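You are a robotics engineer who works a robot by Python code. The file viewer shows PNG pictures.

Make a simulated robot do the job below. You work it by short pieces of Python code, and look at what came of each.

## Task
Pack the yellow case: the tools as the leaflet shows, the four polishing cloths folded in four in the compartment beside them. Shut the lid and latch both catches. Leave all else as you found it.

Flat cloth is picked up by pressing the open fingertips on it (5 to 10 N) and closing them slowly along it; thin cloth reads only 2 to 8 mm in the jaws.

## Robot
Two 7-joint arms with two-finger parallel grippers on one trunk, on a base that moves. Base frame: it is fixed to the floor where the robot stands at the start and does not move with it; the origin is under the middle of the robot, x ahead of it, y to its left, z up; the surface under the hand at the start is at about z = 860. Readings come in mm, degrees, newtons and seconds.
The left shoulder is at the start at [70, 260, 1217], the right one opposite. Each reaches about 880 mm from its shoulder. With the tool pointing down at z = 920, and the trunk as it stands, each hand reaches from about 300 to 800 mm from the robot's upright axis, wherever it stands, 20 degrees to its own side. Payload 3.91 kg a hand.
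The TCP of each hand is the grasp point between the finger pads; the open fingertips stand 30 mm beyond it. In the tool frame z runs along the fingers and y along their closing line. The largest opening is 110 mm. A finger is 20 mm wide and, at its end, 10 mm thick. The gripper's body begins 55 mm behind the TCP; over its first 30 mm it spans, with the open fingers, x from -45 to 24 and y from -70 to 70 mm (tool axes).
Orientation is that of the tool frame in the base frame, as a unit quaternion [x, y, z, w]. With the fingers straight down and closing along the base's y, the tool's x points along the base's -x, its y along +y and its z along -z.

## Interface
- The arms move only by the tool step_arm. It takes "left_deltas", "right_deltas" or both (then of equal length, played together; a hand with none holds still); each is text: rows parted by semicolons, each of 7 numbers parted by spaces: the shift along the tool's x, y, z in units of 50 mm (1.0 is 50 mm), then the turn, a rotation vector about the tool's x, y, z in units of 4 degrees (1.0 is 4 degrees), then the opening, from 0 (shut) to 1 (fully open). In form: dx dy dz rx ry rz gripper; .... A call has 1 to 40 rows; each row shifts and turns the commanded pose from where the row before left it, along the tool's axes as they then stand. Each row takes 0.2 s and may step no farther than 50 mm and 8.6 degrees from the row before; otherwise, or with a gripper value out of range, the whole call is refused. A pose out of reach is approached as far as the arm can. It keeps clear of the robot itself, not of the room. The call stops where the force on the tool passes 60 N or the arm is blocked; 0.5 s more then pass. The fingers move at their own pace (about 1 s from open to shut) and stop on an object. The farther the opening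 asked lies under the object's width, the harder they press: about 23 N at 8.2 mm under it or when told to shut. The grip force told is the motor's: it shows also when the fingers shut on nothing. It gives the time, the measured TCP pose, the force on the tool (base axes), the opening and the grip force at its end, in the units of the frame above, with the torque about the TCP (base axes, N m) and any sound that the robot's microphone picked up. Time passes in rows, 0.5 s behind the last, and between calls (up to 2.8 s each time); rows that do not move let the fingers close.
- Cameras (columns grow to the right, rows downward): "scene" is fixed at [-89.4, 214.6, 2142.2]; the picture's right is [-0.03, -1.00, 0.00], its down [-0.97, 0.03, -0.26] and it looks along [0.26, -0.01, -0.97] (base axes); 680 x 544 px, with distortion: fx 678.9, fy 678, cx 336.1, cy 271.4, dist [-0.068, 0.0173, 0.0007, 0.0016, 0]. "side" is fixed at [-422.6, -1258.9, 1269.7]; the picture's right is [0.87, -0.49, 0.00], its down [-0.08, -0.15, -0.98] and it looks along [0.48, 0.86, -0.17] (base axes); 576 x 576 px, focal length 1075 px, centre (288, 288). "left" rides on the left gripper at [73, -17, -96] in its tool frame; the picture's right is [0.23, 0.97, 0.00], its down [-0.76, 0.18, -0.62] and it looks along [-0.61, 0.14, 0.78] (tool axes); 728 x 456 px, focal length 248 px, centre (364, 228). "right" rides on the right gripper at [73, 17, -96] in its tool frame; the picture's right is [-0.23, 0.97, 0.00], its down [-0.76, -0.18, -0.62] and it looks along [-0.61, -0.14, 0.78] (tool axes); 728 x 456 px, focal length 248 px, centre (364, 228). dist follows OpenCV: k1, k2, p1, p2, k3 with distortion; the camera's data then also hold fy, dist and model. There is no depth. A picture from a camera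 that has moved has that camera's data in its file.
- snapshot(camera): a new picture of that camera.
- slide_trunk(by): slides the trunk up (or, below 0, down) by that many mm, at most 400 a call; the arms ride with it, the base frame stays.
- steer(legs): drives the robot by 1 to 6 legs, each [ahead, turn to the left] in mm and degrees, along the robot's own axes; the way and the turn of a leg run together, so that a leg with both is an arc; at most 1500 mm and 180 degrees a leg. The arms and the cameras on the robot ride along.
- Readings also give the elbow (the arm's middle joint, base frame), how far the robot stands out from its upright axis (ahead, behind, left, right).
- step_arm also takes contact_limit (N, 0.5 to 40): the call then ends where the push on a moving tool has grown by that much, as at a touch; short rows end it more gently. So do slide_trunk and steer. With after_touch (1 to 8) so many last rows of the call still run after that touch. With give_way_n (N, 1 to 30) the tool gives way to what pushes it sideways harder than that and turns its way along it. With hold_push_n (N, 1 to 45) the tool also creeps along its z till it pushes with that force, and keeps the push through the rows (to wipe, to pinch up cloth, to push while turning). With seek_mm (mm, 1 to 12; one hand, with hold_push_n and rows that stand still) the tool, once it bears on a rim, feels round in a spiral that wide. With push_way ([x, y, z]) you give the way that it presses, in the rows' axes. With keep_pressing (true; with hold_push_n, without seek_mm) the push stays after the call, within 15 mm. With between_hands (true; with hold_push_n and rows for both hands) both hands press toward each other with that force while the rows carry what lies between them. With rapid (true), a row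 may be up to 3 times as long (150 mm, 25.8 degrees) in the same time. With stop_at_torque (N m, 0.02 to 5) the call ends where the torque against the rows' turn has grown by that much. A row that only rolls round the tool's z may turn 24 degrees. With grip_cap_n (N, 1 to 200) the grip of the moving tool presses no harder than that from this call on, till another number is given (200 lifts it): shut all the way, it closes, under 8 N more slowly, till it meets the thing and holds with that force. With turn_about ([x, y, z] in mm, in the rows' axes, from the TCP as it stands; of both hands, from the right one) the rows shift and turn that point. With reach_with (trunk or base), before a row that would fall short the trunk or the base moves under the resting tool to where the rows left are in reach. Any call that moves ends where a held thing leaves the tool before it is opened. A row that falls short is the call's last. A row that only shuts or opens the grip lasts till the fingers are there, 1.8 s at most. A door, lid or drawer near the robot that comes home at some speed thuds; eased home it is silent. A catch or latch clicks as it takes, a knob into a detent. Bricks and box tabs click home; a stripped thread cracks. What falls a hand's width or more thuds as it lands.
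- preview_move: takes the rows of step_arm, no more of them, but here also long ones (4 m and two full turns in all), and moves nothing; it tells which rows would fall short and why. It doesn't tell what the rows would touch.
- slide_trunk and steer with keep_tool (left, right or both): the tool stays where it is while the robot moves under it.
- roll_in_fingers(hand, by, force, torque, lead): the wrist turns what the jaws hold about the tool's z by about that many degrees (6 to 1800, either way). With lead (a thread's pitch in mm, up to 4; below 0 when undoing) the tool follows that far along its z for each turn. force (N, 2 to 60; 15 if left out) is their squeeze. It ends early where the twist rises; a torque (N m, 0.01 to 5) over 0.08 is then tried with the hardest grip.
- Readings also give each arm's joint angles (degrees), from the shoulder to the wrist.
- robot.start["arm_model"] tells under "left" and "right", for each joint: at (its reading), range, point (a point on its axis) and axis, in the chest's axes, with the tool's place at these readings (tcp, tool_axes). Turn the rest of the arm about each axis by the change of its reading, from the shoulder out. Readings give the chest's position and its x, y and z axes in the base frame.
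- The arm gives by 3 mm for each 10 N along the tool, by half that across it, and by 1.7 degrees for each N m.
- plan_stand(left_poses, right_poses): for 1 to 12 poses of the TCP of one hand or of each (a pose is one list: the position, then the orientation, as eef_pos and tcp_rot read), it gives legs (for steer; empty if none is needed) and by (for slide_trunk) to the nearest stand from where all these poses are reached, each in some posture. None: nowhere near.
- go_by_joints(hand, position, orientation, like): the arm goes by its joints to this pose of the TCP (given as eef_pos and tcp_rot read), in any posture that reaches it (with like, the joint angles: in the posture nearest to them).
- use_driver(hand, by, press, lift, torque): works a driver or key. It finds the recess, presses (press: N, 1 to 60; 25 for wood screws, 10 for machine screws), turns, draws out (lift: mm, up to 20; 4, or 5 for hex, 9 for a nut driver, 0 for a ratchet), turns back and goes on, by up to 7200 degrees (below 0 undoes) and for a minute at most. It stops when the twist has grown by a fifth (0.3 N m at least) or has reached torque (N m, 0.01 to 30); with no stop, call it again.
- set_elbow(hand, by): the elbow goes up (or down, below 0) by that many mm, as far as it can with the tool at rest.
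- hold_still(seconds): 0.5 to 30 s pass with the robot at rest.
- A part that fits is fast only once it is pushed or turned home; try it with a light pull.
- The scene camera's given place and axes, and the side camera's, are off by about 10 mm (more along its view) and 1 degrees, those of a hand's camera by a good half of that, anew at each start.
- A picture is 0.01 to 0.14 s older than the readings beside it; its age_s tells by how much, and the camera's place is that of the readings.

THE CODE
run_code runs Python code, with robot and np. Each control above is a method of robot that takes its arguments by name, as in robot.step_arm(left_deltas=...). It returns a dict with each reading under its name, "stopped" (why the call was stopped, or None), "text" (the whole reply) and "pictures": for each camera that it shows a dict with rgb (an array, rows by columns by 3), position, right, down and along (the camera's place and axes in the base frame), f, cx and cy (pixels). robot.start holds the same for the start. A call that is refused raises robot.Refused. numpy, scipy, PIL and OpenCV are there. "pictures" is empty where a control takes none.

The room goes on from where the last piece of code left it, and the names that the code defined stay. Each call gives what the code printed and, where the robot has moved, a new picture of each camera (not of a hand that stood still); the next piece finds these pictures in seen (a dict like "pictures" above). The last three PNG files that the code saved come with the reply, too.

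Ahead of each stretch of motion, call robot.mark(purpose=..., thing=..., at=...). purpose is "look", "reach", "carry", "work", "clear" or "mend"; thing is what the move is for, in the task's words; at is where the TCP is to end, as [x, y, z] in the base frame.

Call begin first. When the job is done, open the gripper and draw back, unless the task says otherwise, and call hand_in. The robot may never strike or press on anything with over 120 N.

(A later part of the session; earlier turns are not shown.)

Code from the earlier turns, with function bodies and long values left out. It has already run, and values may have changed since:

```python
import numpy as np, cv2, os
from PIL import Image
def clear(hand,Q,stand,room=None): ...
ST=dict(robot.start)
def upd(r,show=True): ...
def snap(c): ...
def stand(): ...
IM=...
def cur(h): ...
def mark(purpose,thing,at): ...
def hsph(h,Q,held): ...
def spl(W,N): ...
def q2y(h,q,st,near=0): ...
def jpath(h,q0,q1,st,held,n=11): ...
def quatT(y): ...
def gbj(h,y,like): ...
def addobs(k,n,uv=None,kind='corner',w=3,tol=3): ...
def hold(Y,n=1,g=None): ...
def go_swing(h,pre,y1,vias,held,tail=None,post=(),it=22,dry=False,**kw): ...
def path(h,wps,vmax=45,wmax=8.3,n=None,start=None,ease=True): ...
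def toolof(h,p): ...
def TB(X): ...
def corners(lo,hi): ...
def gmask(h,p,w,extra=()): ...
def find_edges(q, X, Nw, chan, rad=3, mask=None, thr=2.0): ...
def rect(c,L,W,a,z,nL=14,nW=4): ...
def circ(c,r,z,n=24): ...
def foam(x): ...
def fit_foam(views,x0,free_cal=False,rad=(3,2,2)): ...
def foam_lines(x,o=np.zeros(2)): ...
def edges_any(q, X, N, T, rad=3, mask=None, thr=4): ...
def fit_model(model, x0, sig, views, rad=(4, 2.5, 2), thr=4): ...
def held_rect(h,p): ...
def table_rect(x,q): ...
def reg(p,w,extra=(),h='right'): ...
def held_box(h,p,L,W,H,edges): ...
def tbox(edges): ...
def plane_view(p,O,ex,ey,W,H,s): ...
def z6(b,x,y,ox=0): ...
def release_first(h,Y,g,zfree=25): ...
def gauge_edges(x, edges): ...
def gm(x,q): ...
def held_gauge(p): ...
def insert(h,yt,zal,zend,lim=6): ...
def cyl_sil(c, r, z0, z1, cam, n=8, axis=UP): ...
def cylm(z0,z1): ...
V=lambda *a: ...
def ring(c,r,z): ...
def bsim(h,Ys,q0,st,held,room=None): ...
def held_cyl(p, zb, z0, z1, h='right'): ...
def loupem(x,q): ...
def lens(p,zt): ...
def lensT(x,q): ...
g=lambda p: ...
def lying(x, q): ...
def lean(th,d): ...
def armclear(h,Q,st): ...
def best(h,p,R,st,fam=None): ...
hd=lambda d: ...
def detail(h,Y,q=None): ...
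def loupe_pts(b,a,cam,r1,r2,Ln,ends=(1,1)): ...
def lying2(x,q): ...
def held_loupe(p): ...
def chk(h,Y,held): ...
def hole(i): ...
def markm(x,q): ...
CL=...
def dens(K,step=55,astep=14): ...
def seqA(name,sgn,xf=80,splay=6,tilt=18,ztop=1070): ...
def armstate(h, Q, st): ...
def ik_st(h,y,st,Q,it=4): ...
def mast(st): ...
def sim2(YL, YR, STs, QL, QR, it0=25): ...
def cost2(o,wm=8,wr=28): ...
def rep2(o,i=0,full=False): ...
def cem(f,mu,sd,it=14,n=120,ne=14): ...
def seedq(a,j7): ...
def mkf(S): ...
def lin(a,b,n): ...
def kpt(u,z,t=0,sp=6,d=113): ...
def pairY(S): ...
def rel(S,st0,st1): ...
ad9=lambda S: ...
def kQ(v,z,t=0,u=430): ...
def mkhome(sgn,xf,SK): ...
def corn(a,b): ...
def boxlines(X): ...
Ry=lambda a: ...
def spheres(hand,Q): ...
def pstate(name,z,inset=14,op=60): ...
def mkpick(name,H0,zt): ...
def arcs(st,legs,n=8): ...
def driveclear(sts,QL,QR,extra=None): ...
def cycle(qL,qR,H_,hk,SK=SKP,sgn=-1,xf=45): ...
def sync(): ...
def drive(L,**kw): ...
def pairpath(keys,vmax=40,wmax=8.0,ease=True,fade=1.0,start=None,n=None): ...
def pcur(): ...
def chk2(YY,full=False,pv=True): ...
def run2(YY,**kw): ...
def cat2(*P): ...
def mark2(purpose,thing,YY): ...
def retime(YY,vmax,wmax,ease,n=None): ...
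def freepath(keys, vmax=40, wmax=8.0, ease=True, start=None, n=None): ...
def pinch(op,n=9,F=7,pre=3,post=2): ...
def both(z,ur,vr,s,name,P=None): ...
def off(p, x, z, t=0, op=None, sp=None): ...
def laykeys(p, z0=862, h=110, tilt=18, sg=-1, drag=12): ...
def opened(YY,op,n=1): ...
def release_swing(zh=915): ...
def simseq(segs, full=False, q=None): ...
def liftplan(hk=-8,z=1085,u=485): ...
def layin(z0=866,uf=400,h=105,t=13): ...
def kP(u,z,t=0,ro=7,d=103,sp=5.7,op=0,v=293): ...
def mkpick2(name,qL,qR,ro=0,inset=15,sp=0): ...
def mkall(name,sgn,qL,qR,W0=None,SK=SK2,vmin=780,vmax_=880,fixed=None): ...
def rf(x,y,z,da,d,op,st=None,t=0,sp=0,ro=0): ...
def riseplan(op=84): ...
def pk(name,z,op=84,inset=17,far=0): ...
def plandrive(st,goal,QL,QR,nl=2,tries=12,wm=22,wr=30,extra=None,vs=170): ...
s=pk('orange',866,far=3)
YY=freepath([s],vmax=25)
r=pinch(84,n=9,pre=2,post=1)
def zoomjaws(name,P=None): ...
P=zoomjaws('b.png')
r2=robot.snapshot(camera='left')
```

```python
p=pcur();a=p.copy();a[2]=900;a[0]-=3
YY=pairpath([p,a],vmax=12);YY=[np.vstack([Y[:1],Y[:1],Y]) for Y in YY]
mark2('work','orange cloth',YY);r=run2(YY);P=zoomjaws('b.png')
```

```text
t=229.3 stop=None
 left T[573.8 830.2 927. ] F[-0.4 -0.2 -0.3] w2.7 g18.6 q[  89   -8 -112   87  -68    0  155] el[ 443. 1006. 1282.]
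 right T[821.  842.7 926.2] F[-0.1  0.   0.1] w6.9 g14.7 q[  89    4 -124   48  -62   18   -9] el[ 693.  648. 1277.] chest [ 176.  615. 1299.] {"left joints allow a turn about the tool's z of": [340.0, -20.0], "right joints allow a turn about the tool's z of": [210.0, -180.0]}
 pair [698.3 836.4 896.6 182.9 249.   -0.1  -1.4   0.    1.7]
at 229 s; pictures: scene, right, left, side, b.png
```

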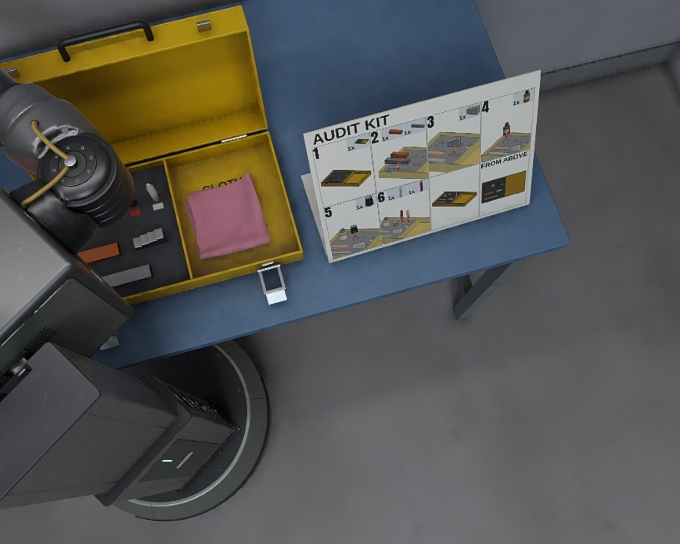

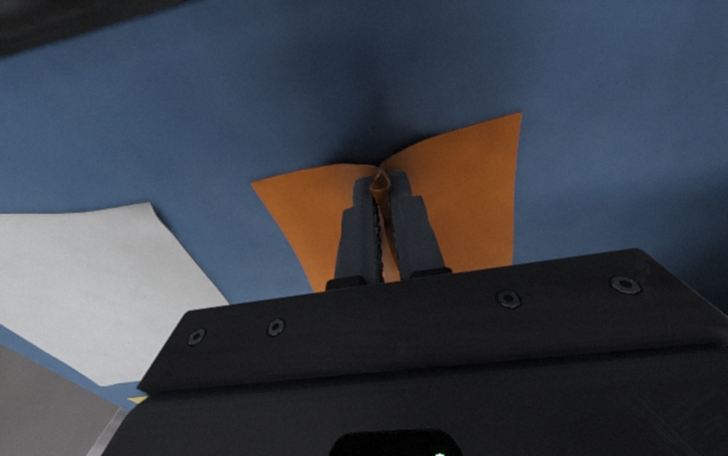

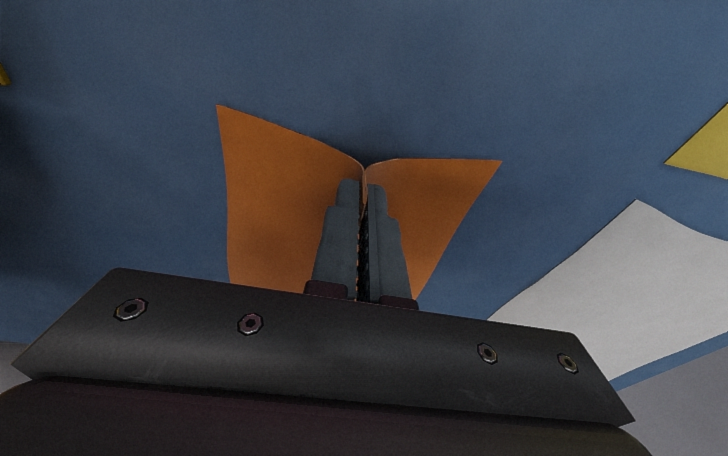

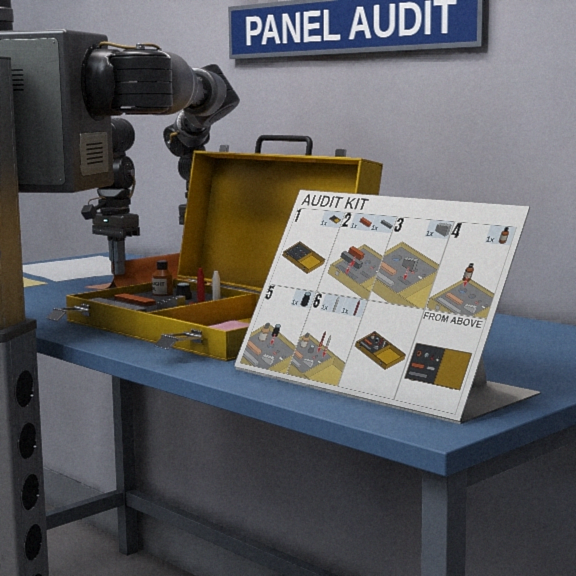

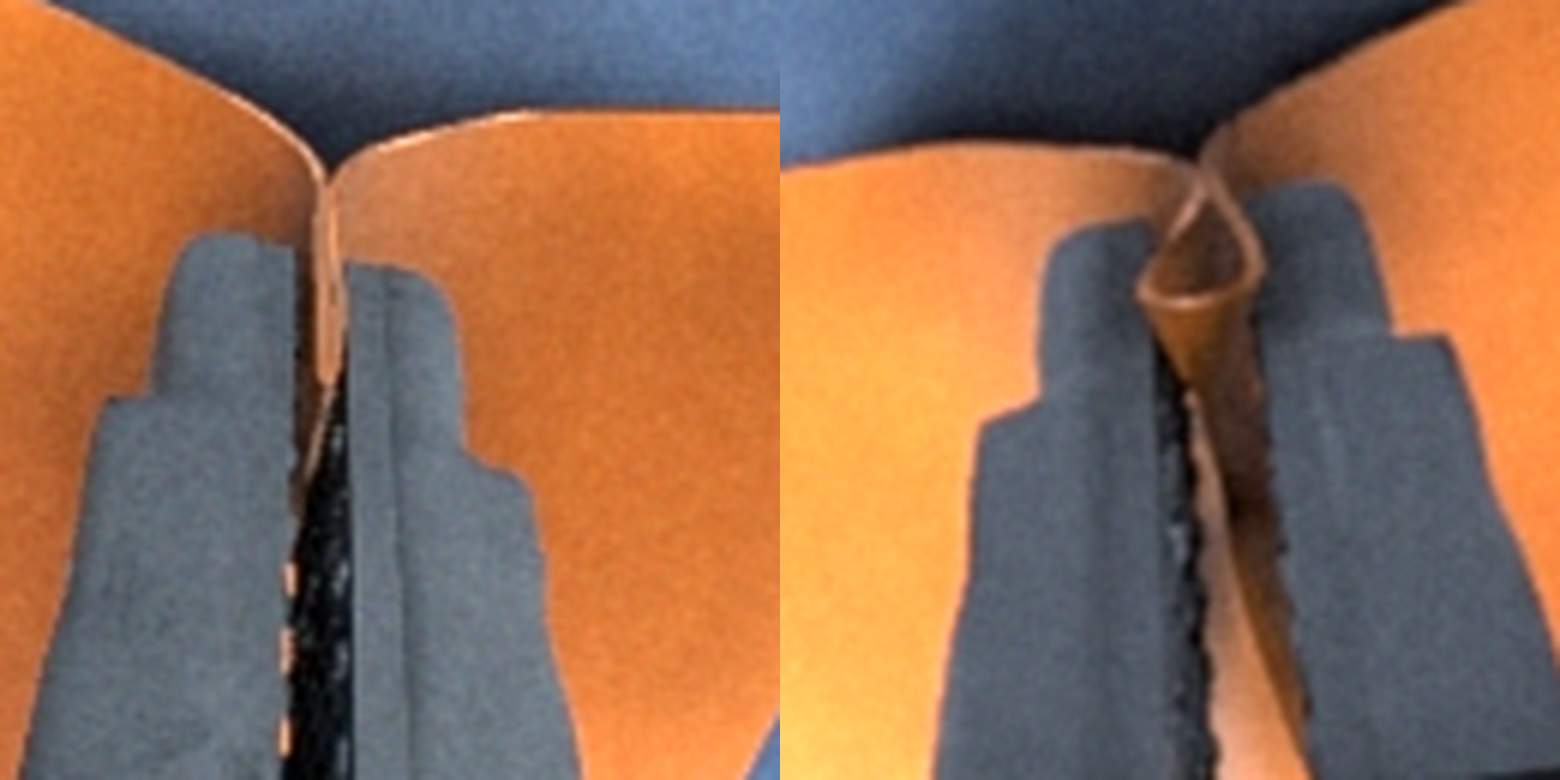

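```python
H0=np.array([70,450,50,1300.])
def tolay(z=1000):
    p=pcur();tg=rel(np.array([386,915,z,177.6,p[4],0,0,0,0]),H0,np.array(stand()));a=p.copy();a[2]=965;a[:2]+=0.2*(tg[:2]-p[:2]);a[3]+=0.15*(tg[3]-p[3])
    return pairpath([p,a,tg],vmax=30)
A=tolay();o=chk2(A);L=plandrive(stand(),H0,o['QL'][0,-1],o['QR'][0,-1],2,tries=8,wm=28,extra=[60,100,135],vs=120);L3=plandrive(stand(),H0,o['QL'][0,-1],o['QR'][0,-1],3,tries=8,wm=28,extra=[60,100,135],vs=120)
```

```text
10 rows
  L margin 13 (j5 @5) room 108 (table @0) body 9 maxdq 6 [  89.   -8. -112.   87.  -68.   -0.  155.] [ 103.   21. -112.  110.  -70.    6.  125.]
  R margin 8 (j5 @10) room 33 (wall @0) body 10 maxdq 4 [  89.    4. -124.   48.  -62.   18.   -9.] [  97.   -8. -114.   45.  -76.   22.   17.]
  arms 85 @0 mast 29
every row is in reach
cost 13.39 [[-380.1, 61.4], [174.2, -45.0]] clear L 22 R 22 mast 29
cost 12.41 [[-283.9, 59.8], [10.4, 9.3], [72.5, -52.7]] clear L 22 R 22 mast 28
at 229 s; pictures: scene, side
```

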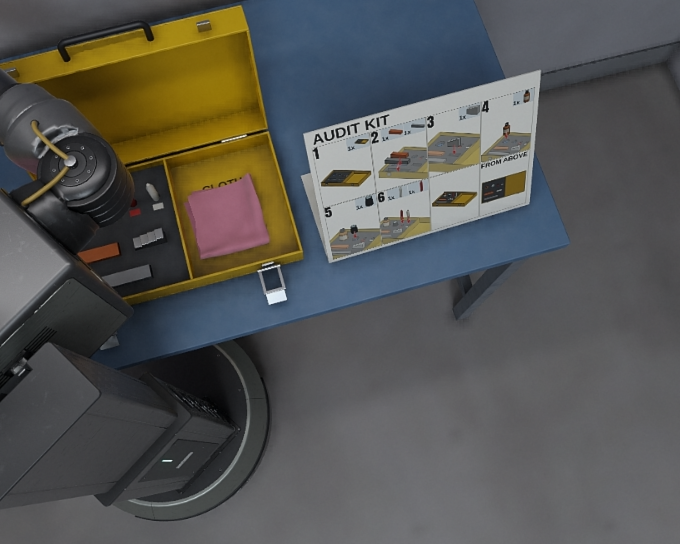

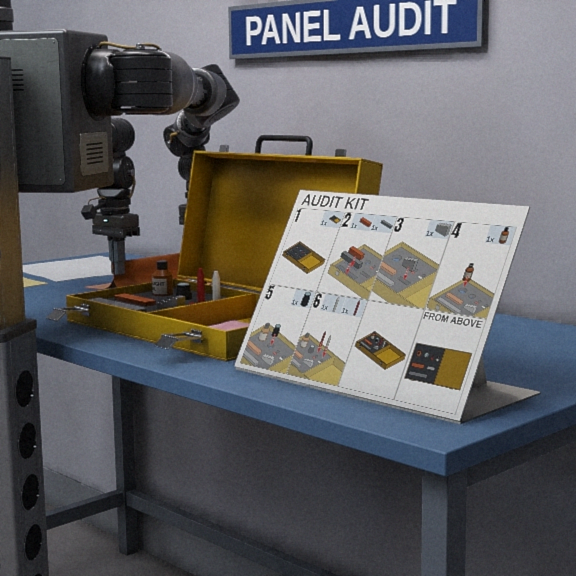

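```python
def simcycle(H_,hk,q,ys,p,z0=875,h=100,tilt=14,verbose=True):
    # from the hanging pose at stand H_ to the cloth laid in the case
    K,Lx=laykeys(p,h=h,tilt=tilt);A=pairpath(K,vmax=22,start=ys);e=K[-1]
    c2=off(e,h-71,915,0,70,5);c2[3]-=90;c2[4]=113;mid=off(e,-5,925,5,70,2);mid[3]-=22;mid[4]=235;d2=c2.copy();d2[2]=864;d2[4]=104;d2[6]=3
    K_=np.array(H_,float);K_[2]=hk;hov=rel(kP(485,1090),K_,np.array(H_,float));b=d2.copy();b[2]=985;b[6]=5
    B=pairpath([e,off(e,-22,890,tilt*.9),off(e,-28,915,tilt*.7),mid,c2,d2],vmax=35,start=(A[0][-1],A[1][-1]));Cc=pairpath([d2,b,hov],start=(B[0][-1],B[1][-1]))
    T=arcs(H_,[[0,hk-H_[2]]],8);Yk=pairY(dens([kP(485,1090),kP(530,1045,5),kP(550,1005,10),kP(536,980,13),kP(460,928,13),kP(410,886,13),kP(392,920,10)],30))
    for Y,y in zip(Yk,Cc): Y[:,3]+=360*np.round((y[-1,3]+hk-H_[2]-Y[0,3])/360)
    return simseq([(A,H_),(B,H_),(Cc,H_),('drive',T),(Yk,K_)],q=q)[0]
q=(o['QL'][0,-1],o['QR'][0,-1]);pS=rel(np.array([386,915,1000,177.6,249,0,0,0,0]),H0,np.array(stand()))
for Hh,hk in(([70,450,50,1300],-8),([70,490,50,1300],-14),([70,520,50,1300],-18),([80,500,54,1300],-16)):
    Hh=np.array(Hh,float);pH=rel(pS,np.array(stand()),Hh);ys=[Y for Y in pairY(pH)];print(Hh,hk,pH[:4].round());oo=simcycle(Hh,hk,q,ys,pH)
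```

```text
[  70.  450.   50. 1300.] -8 [ 386.  915. 1000.  178.]
  L margin 2 (j7 @14) room 33 (case @64) body 1 maxdq 15 [ 103.   21. -112.  110.  -70.    6.  125.] [  89.  -13. -111.  120.  -72.  -27.  139.]
  R margin 0 (j5 @35) room -4 (handle @12) body 10 maxdq 11 [  97.   -8. -114.   45.  -76.   22.   17.] [  88.   16. -113.  141.  -82.  -28.  115.]
  arms 4 @29 mast 105
[  70.  490.   50. 1300.] -14 [ 386.  955. 1000.  178.]
  L margin 2 (j7 @14) room 33 (case @64) body 1 maxdq 15 [ 103.   21. -112.  110.  -70.    6.  125.] [  89.  -13. -110.  117.  -73.  -26.  143.]
  R margin 0 (j5 @35) room 2 (hook2 @12) body 10 maxdq 11 [  97.   -8. -114.   45.  -76.   22.   17.] [  88.   21. -112.  136.  -78.  -27.   99.]
  arms 4 @29 mast 104
[  70.  520.   50. 1300.] -18 [ 386.  985. 1000.  178.]
  L margin 2 (j7 @14) room 33 (case @65) body 0 maxdq 15 [ 103.   21. -112.  110.  -70.    6.  125.] [  89.  -13. -110.  114.  -73.  -25.  145.]
  R margin 0 (j5 @36) room 2 (hook2 @12) body 10 maxdq 11 [  97.   -8. -114.   45.  -76.   22.   17.] [  89.   23. -111.  132.  -75.  -26.   88.]
  arms 4 @29 mast 103
[  80.  500.   54. 1300.] -16 [ 363.  986. 1000.  182.]
  L margin 2 (j7 @14) room 33 (case @65) body -1 maxdq 15 [ 103.   21. -112.  110.  -70.    6.  125.] [  89.  -14. -110.  117.  -74.  -26.  147.]
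  R margin 0 (j5 @36) room 6 (lidtop @12) body 10 maxdq 11 [  97.   -8. -114.   45.  -76.   22.   17.] [  88.   21. -112.  136.  -78.  -27.   97.]
  arms 4 @29 mast 86
at 229 s; pictures: none, as the robot has not moved
```

```python
mark2('carry','orange cloth',A);r=run2(A)
L=[[-95,31],[-85,0],[0,-14.7]];T=arcs(stand(),L);print(T[-1].round(1),[x.min().round() for x in driveclear(T,ST['left_joint angles'],ST['right_joint angles'])])
mark('carry','orange cloth',[520,930,1030]);r=drive(L);print(pcur().round(1))
```

```text
t=231.7 stop=None
 left T[ 491.8 1011.5 1030.1] F[-0.  -0.6 -0.2] w2.7 g18.6 q[ 104   21 -112  110  -70    6  125] el[ 325. 1159. 1374.]
 right T[ 726.9  931.8 1029.7] F[-0.2  0.   0.5] w6.9 g14.8 q[  98   -8 -118   47  -74   25   19] el[ 641.  708. 1337.] chest [ 176.  614. 1299.] {"left joints allow a turn about the tool's z of": [300.0, -50.0], "right joints allow a turn about the tool's z of": [160.0, -210.0]}
 pair [609.3 971.6 999.9 161.3 248.3  -0.1  -0.1   0.   -0.1]
[  78.3  466.5   50.  1299.2] [np.float64(132.0), np.float64(111.0), np.float64(29.0)]
t=236.0 stop=None
 left T[ 269.2  936.  1030. ] F[-0.2 -0.6 -0.2] w2.7 g18.6 q[ 104   21 -112  110  -70    6  125] el[  68. 1030. 1373.]
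 right T[ 516.8  925.  1029.4] F[ 0.1 -0.   0.5] w6.6 g14.4 q[  98   -8 -118   47  -74   25   19] el[ 497.  687. 1336.] chest [  76.  466. 1299.] 
stand [  76.5  466.3   49.9 1299.2]
[393.  930.5 999.7 177.4 248.    0.   -0.1   0.    0. ]
at 236 s; pictures: scene, right, left, side
```

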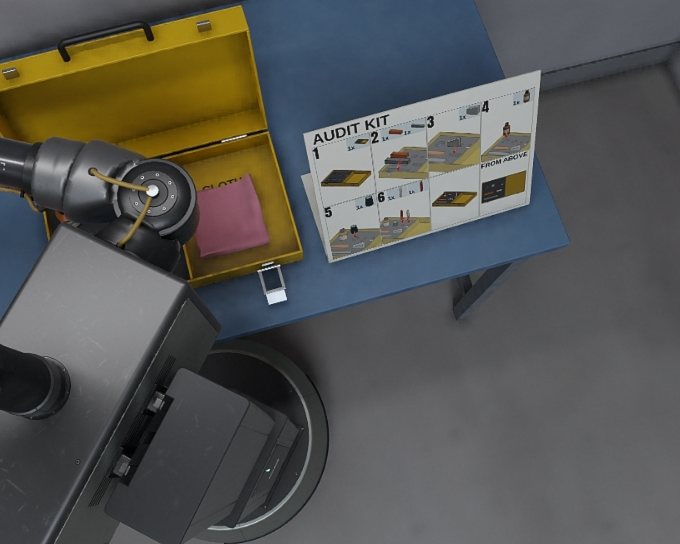

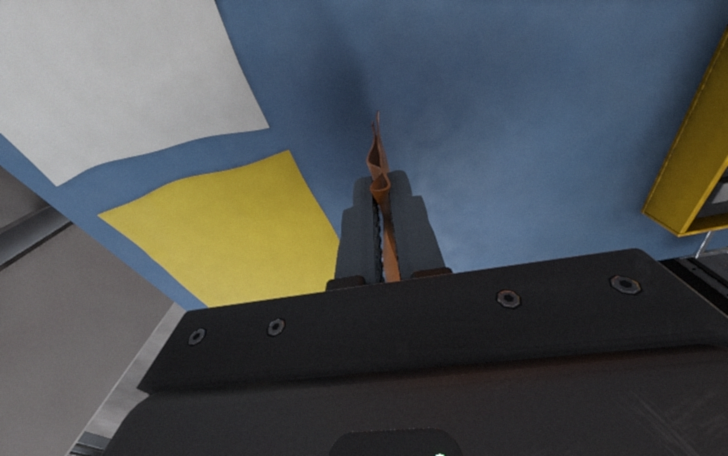

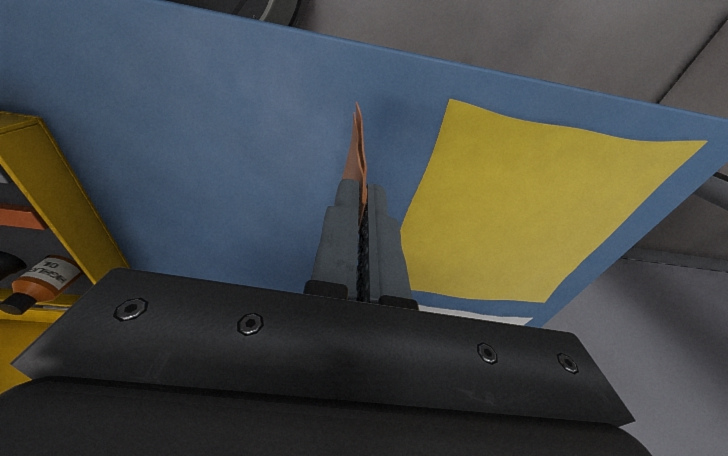

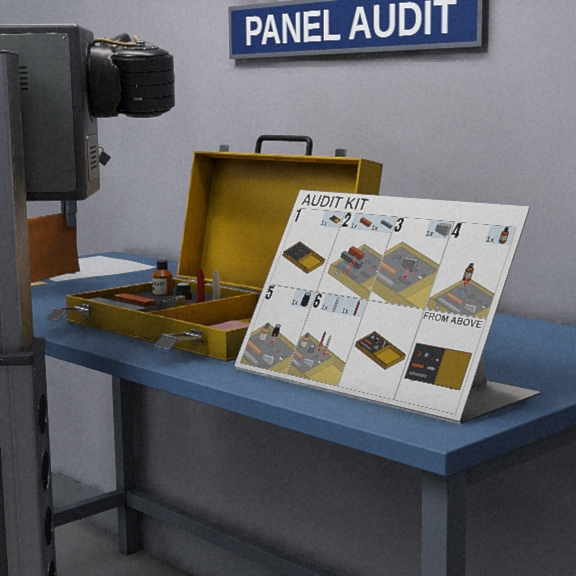

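```python
def elbowfam(h,das=(0,-.2,-.4,-.6,-.8,-1.)):
    q0=np.array(ST[h+'_joint angles']);y=cur(h);st=np.array([stand()]);out=[];Q=q0[None].copy();prev_=0
    for a in das:
        for k in range(4):
            Q[:,2]+=(a-prev_)*30/4;Q[:,4]-=(a-prev_)*30/4;Q,ok=ik_st(h,y,st,Q,10)
        prev_=a;out.append(Q[0].copy());print(a,Q[0].round(),ok,clear(h,Q,stand())[2][0].round())
    return out
fam=elbowfam('right')
p=pcur()
for i in(0,2,3): print(i);oo=simcycle(np.array(stand()),-11,(ST['left_joint angles'],fam[i]),(cur('left'),cur('right')),p)
```

```text
0 [  98.   -8. -118.   47.  -74.   25.   19.] [ True] [ 496.  687. 1336.]
-0.2 [  99.   -8. -121.   49.  -71.   28.   22.] [ True] [ 496.  686. 1342.]
-0.4 [ 100.   -9. -124.   51.  -68.   30.   25.] [ True] [ 495.  686. 1348.]
-0.6 [ 102.   -9. -127.   53.  -64.   32.   27.] [ True] [ 494.  685. 1355.]
-0.8 [ 103.   -9. -131.   54.  -60.   34.   30.] [ True] [ 492.  685. 1361.]
-1.0 [ 104.   -9. -134.   56.  -57.   36.   33.] [ True] [ 490.  685. 1368.]
0
  L margin 2 (j7 @14) room 33 (case @64) body -0 maxdq 15 [ 104.   21. -112.  110.  -70.    6.  125.] [  89.  -14. -111.  120.  -73.  -27.  143.]
  R margin 1 (j5 @42) room 5 (hook2 @12) body 10 maxdq 11 [  98.   -8. -118.   47.  -74.   25.   19.] [  88.   17. -113.  140.  -80.  -28.  110.]
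  arms 5 @29 mast 98
2
  L margin 2 (j7 @14) room 33 (case @64) body -0 maxdq 15 [ 104.   21. -112.  110.  -70.    6.  125.] [  89.  -14. -111.  120.  -73.  -27.  143.]
  R margin 5 (j4 @66) room 13 (leaflet @60) body 10 maxdq 10 [ 100.   -9. -124.   51.  -68.   30.   25.] [  93.   15. -120.  139.  -73.  -29.  109.]
  arms 7 @29 mast 98
3
  L margin 2 (j7 @14) room 33 (case @64) body -0 maxdq 15 [ 104.   21. -112.  110.  -70.    6.  125.] [  89.  -14. -111.  120.  -73.  -27.  143.]
  R margin 5 (j4 @66) room 13 (leaflet @60) body 9 maxdq 10 [ 102.   -9. -127.   53.  -64.   32.   27.] [  95.   14. -123.  139.  -69.  -29.  109.]
  arms 7 @29 mast 98
at 236 s; pictures: none, as the robot has not moved
```

```python
mark('work','orange cloth',cur('right'));r=upd(robot.set_elbow(hand='right',by=30));sync()
def laykeys(p,z0=862,h=110,tilt=18,sg=-1,drag=12,a=18):
    L=a+h+drag
    return [p,off(p,sg*(a+2),z0+h-3,-sg*3),off(p,sg*(a+0.45*h+drag*.6),z0+0.58*h,-sg*tilt*.6),off(p,sg*(L-22),z0+28,-sg*tilt*.95),off(p,sg*L,z0+12,-sg*tilt)],L
p=pcur();K,Lx=laykeys(p,h=101,tilt=15);A=pairpath(K,vmax=22);o=chk2(A)
if o['drR'].min()>25: mark2('work','orange cloth',A);r=run2(A)
```

```text
t=237.0 stop=None
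 left T[ 269.6  936.2 1029.8] F[ 0.1 -0.5 -0.1] w2.7 g18.3 q[ 104   21 -112  110  -70    6  125] el[  68. 1030. 1373.]
 right T[ 517.2  925.2 1029.2] F[-0.   0.2  0.3] w6.6 g15.2 q[ 103   -9 -131   55  -60   34   31] el[ 493.  685. 1362.] chest [  77.  467. 1298.] 
10 rows
  L margin 7 (j5 @10) room 70 (table @10) body 14 maxdq 6 [ 104.   21. -112.  110.  -70.    6.  125.] [  88.   -6. -121.  117.  -77.  -20.  162.]
  R margin 14 (j2 @0) room 36 (lidtop @10) body 9 maxdq 7 [ 103.   -9. -131.   55.  -60.   34.   31.] [  93.   18. -127.  102.  -43.  -14.   42.]
  arms 111 @0 mast 98
every row is in reach
t=239.6 stop=None
 left T[263.3 797.2 903.2] F[-0.1 -0.1  0.4] w2.7 g18.8 q[  90   -7 -124  117  -74  -20  162] el[ 219.  924. 1281.]
 right T[512.1 786.6 902.7] F[-0.3  0.3  0.4] w6.9 g14.7 q[  91   19 -123  101  -46  -15   40] el[ 634.  566. 1290.] chest [  77.  467. 1300.] {"left joints allow a turn about the tool's z of": [340.0, -10.0], "right joints allow a turn about the tool's z of": [140.0, -220.0]}
 pair [387.9 799.6 874.  177.6 249.1  15.   -0.1   0.   -0.1]
at 240 s; pictures: scene, right, left, side
```

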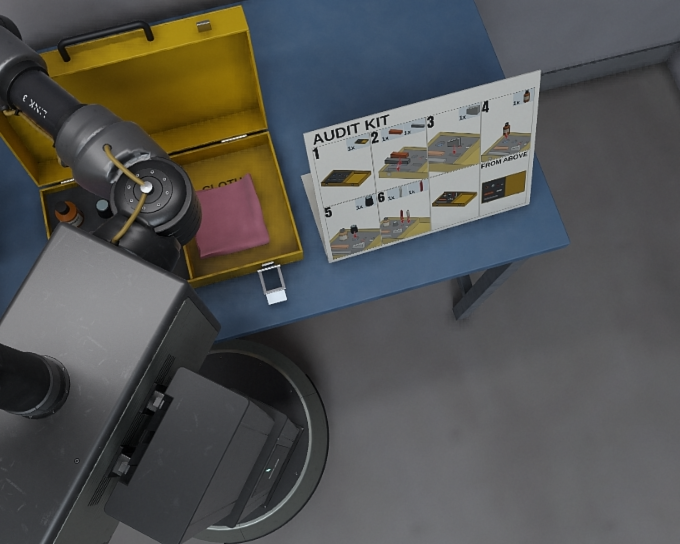

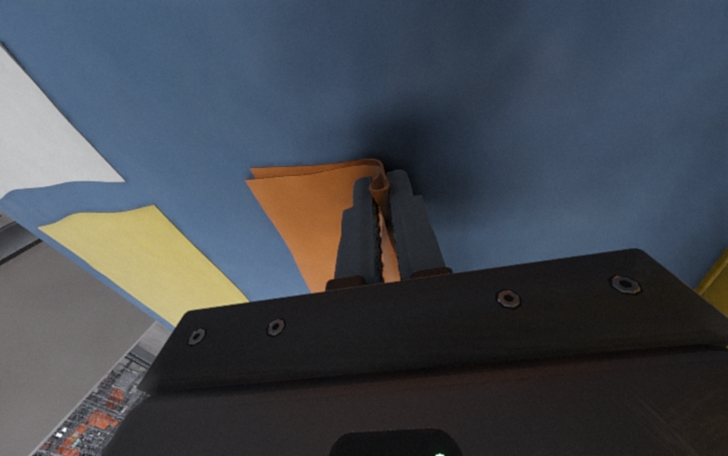

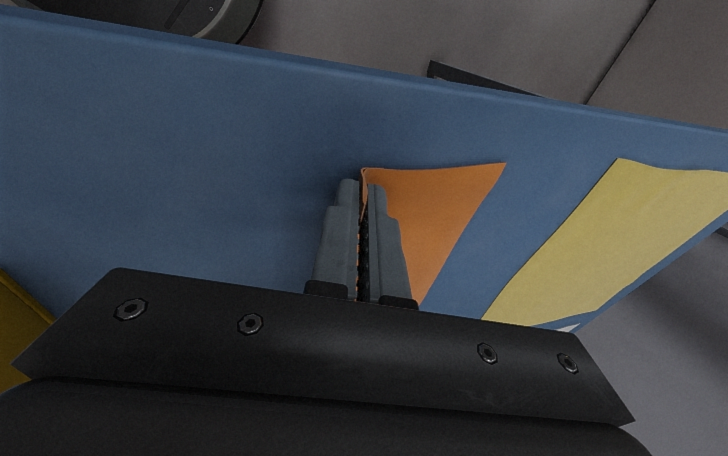

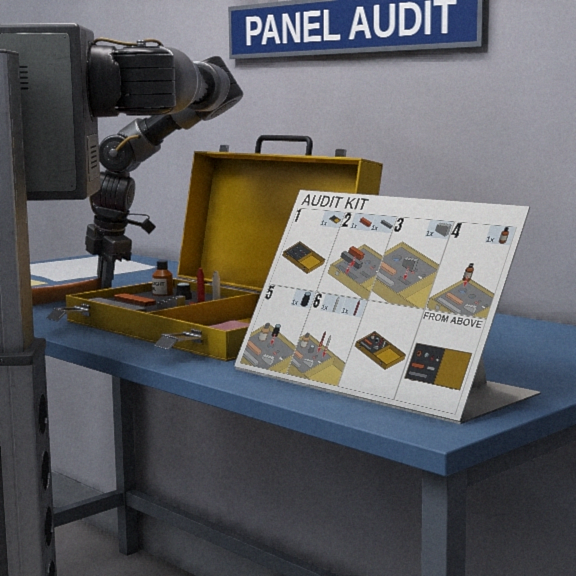

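```python
def release_swing(xc=31,zh=912,op=70,ft=28):
    e=pcur();y0=[cur('left')[None],cur('right')[None]];B=opened(y0,30);e2=e.copy();e2[7]=30;t=e[5]
    c2=off(e,xc,zh,0,op,5);c2[3]-=90;c2[4]=110
    mid=off(e,-ft*.4,922,t/3,op,2);mid[3]-=24;mid[4]=230
    return cat2(B,pairpath([e2,off(e,-ft*.8,887,t*.85,50),off(e,-ft,910,t*.6,66),mid,c2],vmax=35,start=(B[0][-1],B[1][-1])))
YY=release_swing();o=chk2(YY,pv=False)
mark2('reach','orange cloth',YY);r=run2(YY)
P={h:snap(h) for h in('left','right')};both(864,(200,580),(690,970),2.4,'a.png',P)
```

```text
15 rows
  L margin 7 (j7 @2) room 70 (table @1) body 10 maxdq 14 [  90.   -7. -124.  117.  -74.  -20.  162.] [  97.   -1. -125.   82.  -53.   16.   33.]
  R margin 17 (j5 @15) room 29 (lidtop @0) body 35 maxdq 10 [  91.   19. -123.  101.  -46.  -15.   40.] [  91.    6. -112.  108.  -67.  -10.  153.]
  arms 29 @15 mast 97
t=243.5 stop=None
 left T[392.1 887.6 942. ] F[-0.4 -0.5 -0.3] w68.7 g0.1 q[  98   -1 -126   82  -52   16   33] el[ 191.  954. 1330.]
 right T[385.5 772.5 941.4] F[0.  0.  0.3] w68.7 g0.0 q[  91    5 -112  109  -67  -11  154] el[ 571.  639. 1295.] chest [  77.  466. 1298.] {"left joints allow a turn about the tool's z of": [210.0, -150.0], "right joints allow a turn about the tool's z of": [20.0, -330.0]}
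 pair [388.9 830.1 911.8  86.8 110.    0.1   5.1  70.   -0.2]
at 244 s; pictures: scene, right, left, side, a.png
```

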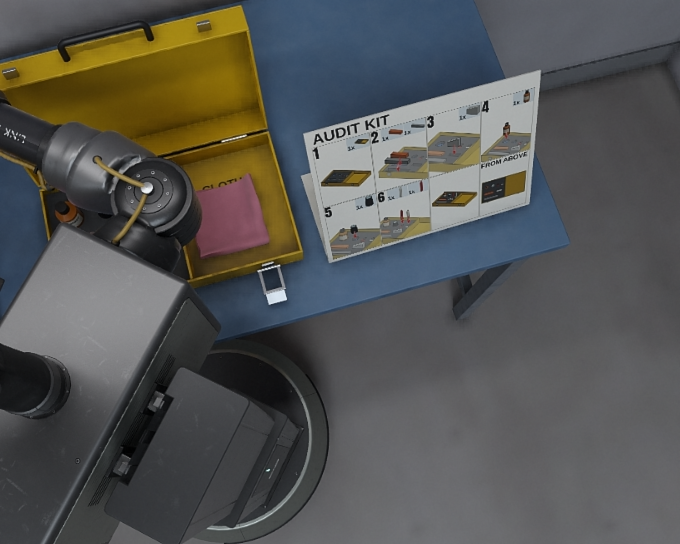

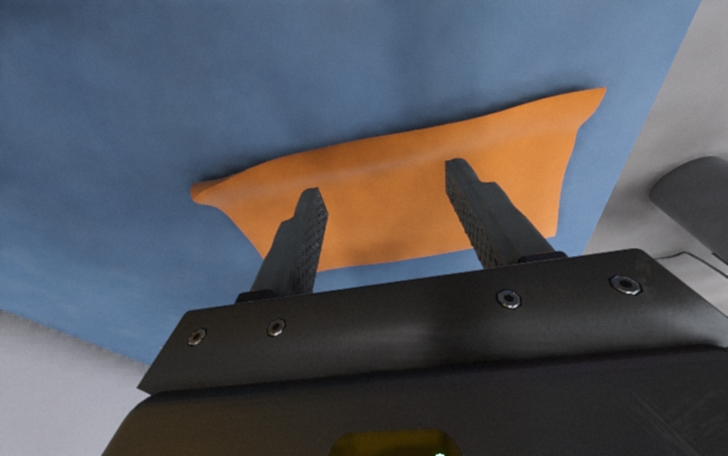

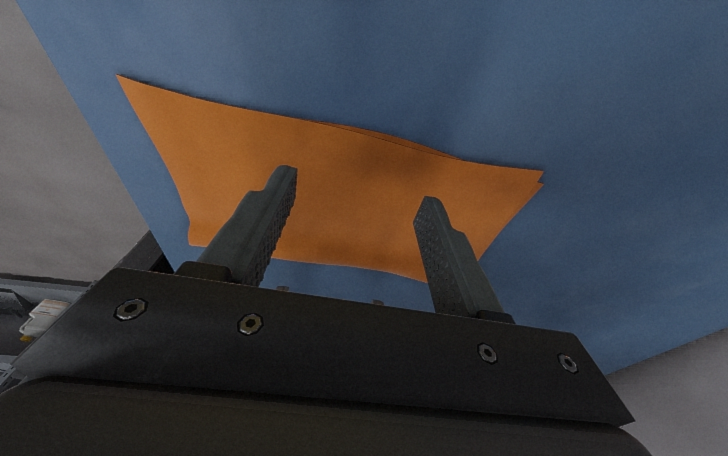

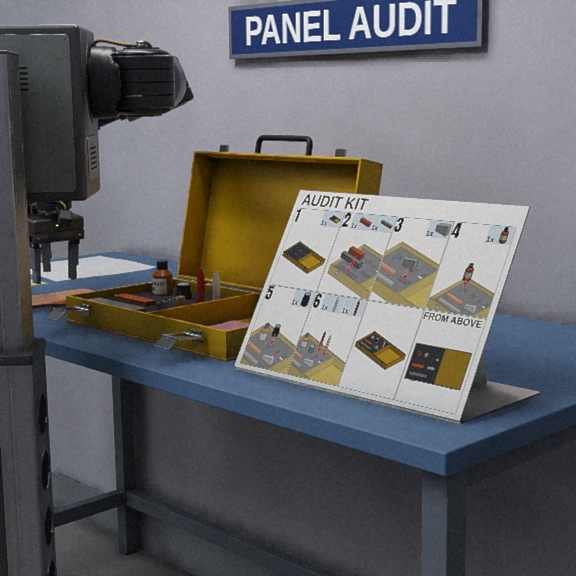

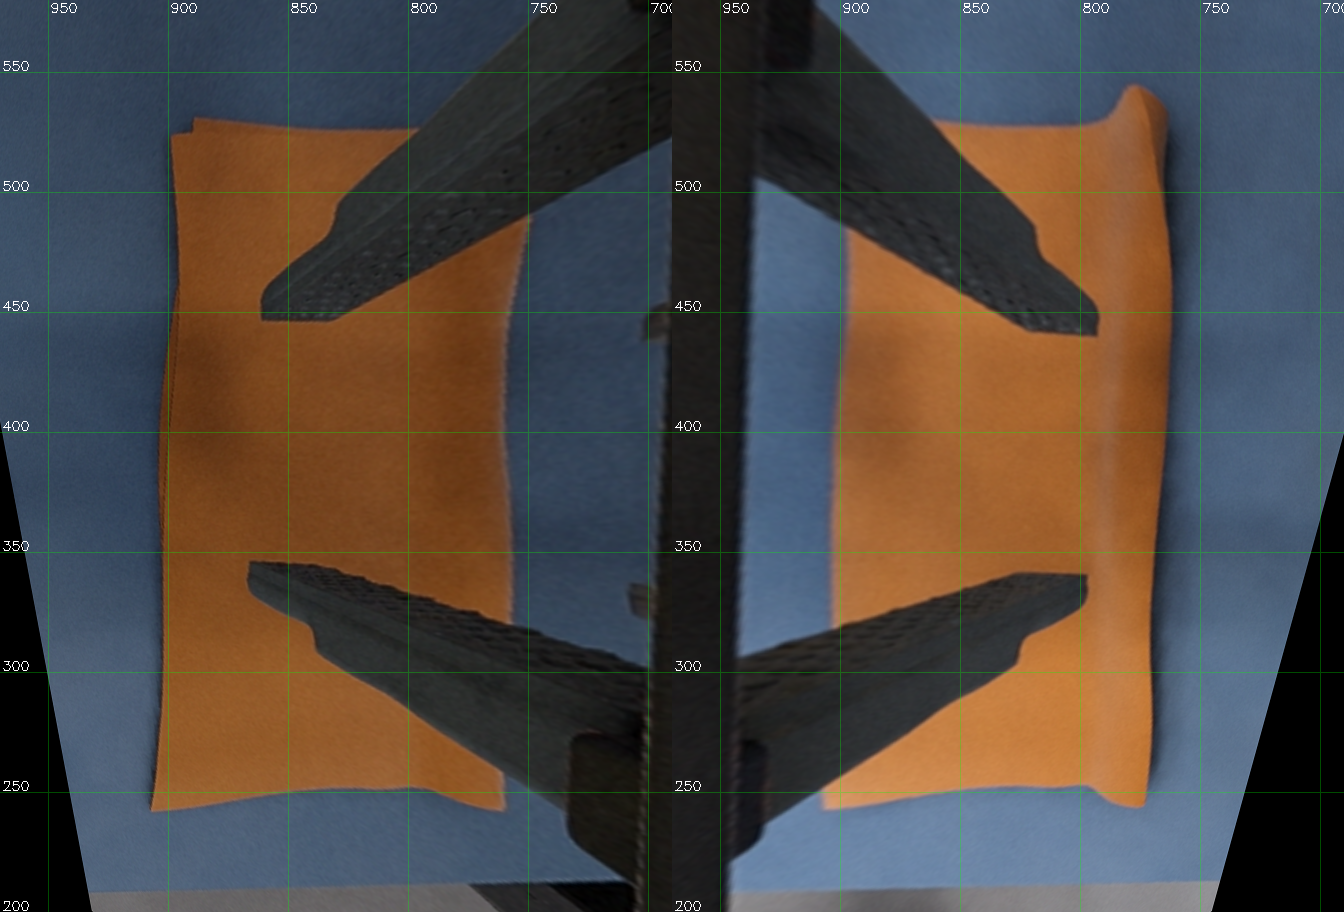

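```python
def pinch2(name,cu,cv,ang,d=106,op=70):
    s=np.array([cu,cv,868,ang,d,0,2.7,op,-1]);YY=freepath([s],vmax=25)
    mark2('reach',name,YY);r=run2(YY)
    mark('work',name,YY[1][-1]-[0,0,4,0,0,0,0]);r=pinch(op,n=8,pre=2,post=1)
    P=zoomjaws('b.png');both(864,(cu-160,cu+160),(cv-100,cv+100),2.8,'a.png',P)
pinch2('orange cloth',387.5,832,88.6)
```

```text
t=245.1 stop=None
 left T[387.9 885.7 898.4] F[-0.4 -0.6 -0.4] w68.7 g0.1 q[  88    0 -117   79  -62    4   28] el[ 187.  959. 1269.]
 right T[386.7 777.1 898. ] F[0.  0.2 0.3] w68.7 g0.1 q[  86    4 -115  102  -64  -11  147] el[ 563.  643. 1262.] chest [  77.  466. 1298.] {"left joints allow a turn about the tool's z of": [20.0, -150.0], "right joints allow a turn about the tool's z of": [20.0, -330.0]}
 pair [387.3 831.9 868.2  89.2 105.9   0.1   2.5  70.   -1. ]
t=253.4 stop=None
 left T[388.  884.8 892.6] F[-1.2 -1.8  6.3] w3.9 g23.5 q[  87    0 -117   78  -62    4   28] el[ 187.  958. 1263.]
 right T[385.5 777.7 892.5] F[-0.6  1.1  7.5] w9.0 g16.1 q[  86    4 -115  101  -64  -12  147] el[ 561.  643. 1256.] chest [  76.  465. 1298.] {'left_mean force': [-0.63, -0.35, 6.27], 'right_mean force': [0.38, 0.48, 6.45], "left joints allow a turn about the tool's z of": [10.0, -150.0], "right joints allow a turn about the tool's z of": [20.0, -330.0]}
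 pair [386.8 831.8 862.6  88.6 104.4   0.1   2.6   0.   -0.9]
at 253 s; pictures: scene, right, left, side, b.png, a.png
```

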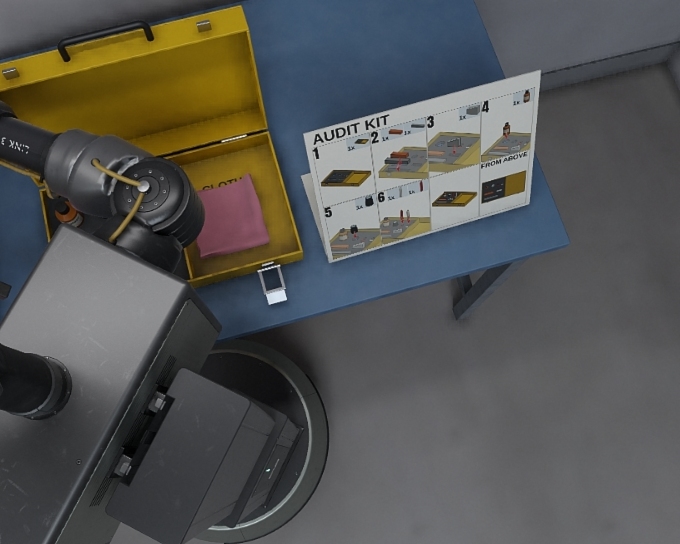

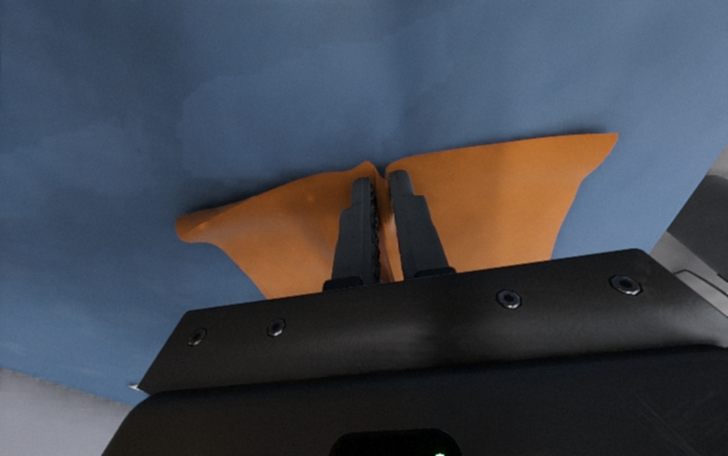

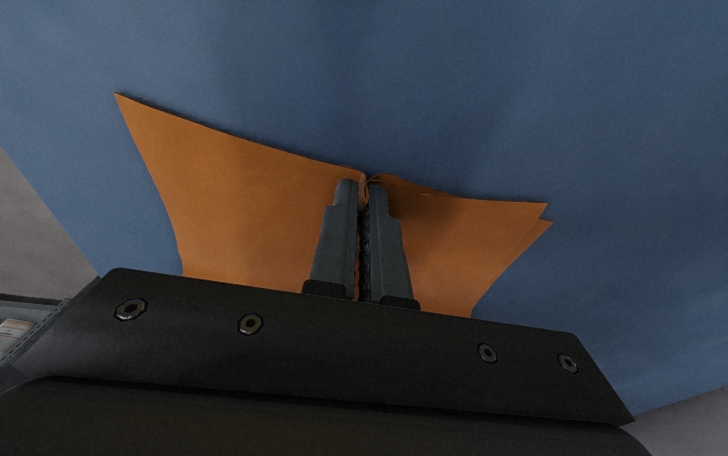

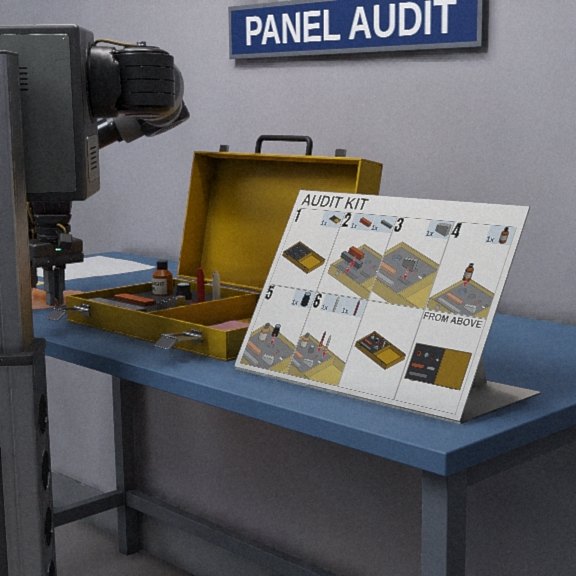

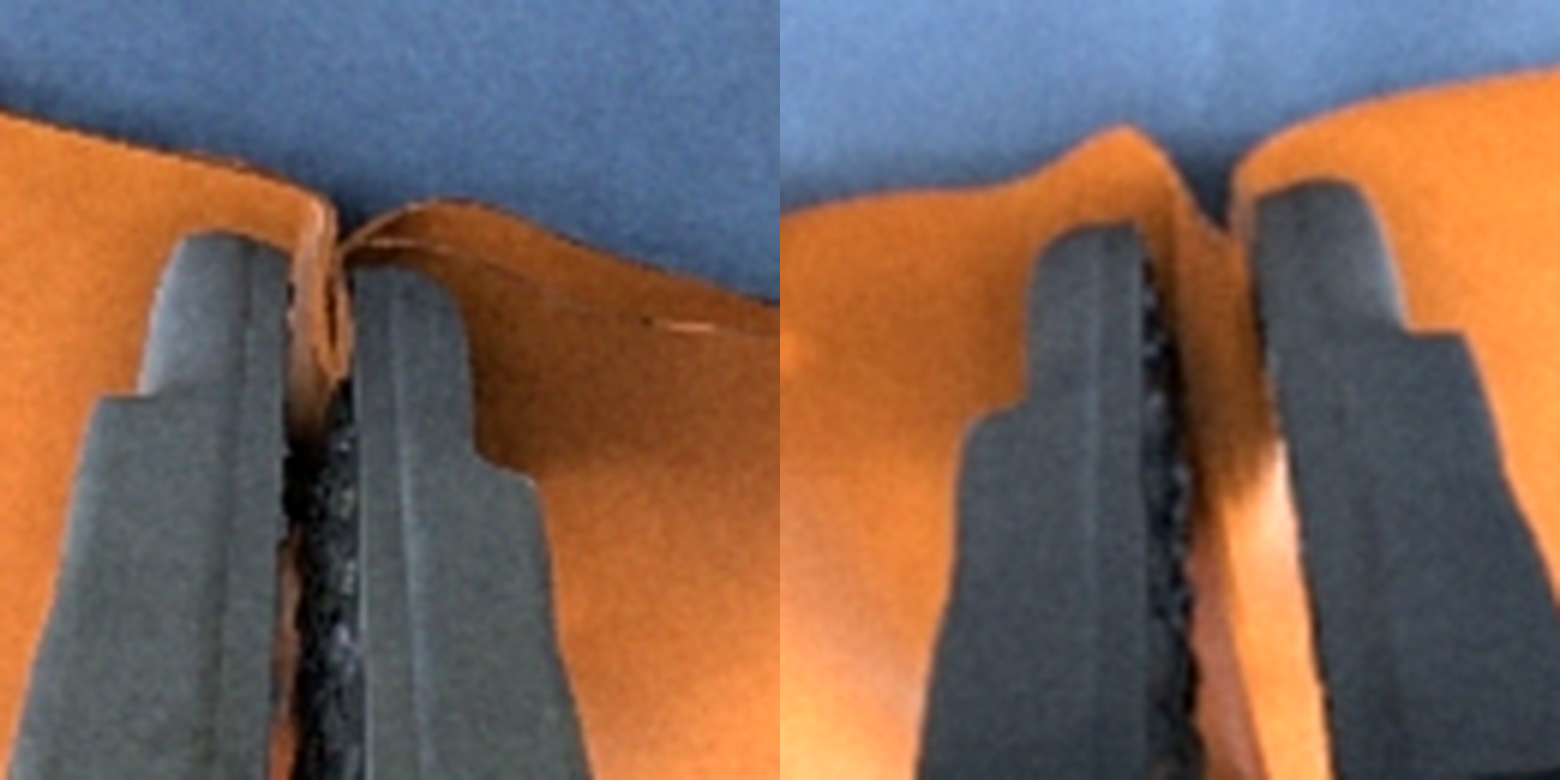

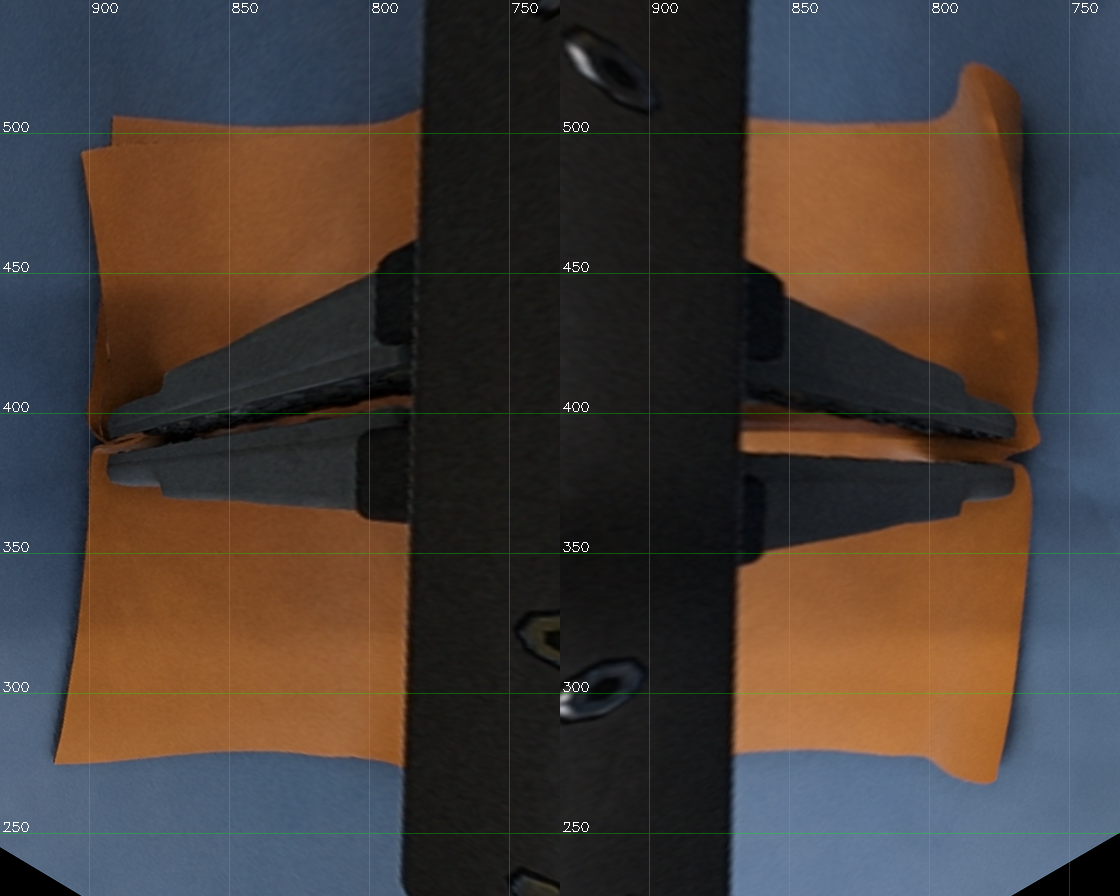

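```python
def liftplan(hk=-8,z=1092,u=483):
    p=pcur();H_=np.array(stand());K_=H_.copy();K_[2]=hk;hov=rel(kP(u,z,d=p[4]+.5,sp=4.7,ro=6),K_,H_)
    a0=off(p,0,884);A0=pairpath([p,a0],vmax=9,ease=False)
    a=off(p,0,930,sp=3.5);b=off(p,0,985,sp=4.5);b[3]+=6;b[:2]+=0.08*(hov[:2]-p[:2])
    return cat2(A0,pairpath([a0,a,b,hov],vmax=30,start=(A0[0][-1],A0[1][-1]))),H_,K_
A,H_,K_=liftplan(-11);T=arcs(H_,[[0,K_[2]-H_[2]]],8);o,ys=simseq([(A,H_),('drive',T)])
mark2('carry','orange cloth',A);r=run2(A)
```

```text
L margin 5 (j5 @23) room 67 (lidtop @21) body 25 maxdq 12 [  87.    0. -117.   78.  -62.    4.   28.] [103.   3. -88. 110. -79.   7. 122.]
  R margin 10 (j5 @15) room 35 (lidtop @20) body 32 maxdq 9 [  86.    4. -115.  101.  -64.  -12.  147.] [ 115.   21. -106.  120.  -74.   17.   86.]
  arms 10 @3 mast 98
t=256.9 stop=None
 left T[ 373.6  765.  1117.4] F[ 1.8 -1.2 -0.8] w3.9 g22.9 q[109   3 -97 111 -68  10 123] el[ 166.  954. 1420.]
 right T[ 471.5  713.6 1119.4] F[-2.1  1.2  0.7] w7.5 g12.8 q[ 117   20 -110  120  -70   17   86] el[ 612.  540. 1456.] chest [  77.  467. 1300.] {"left joints allow a turn about the tool's z of": [180.0, -50.0], "right joints allow a turn about the tool's z of": [80.0, -260.0]}
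 pair [ 425.2  737.8 1088.7  152.4  105.7   -0.1    4.7    0.     6. ]
at 257 s; pictures: scene, right, left, side
```

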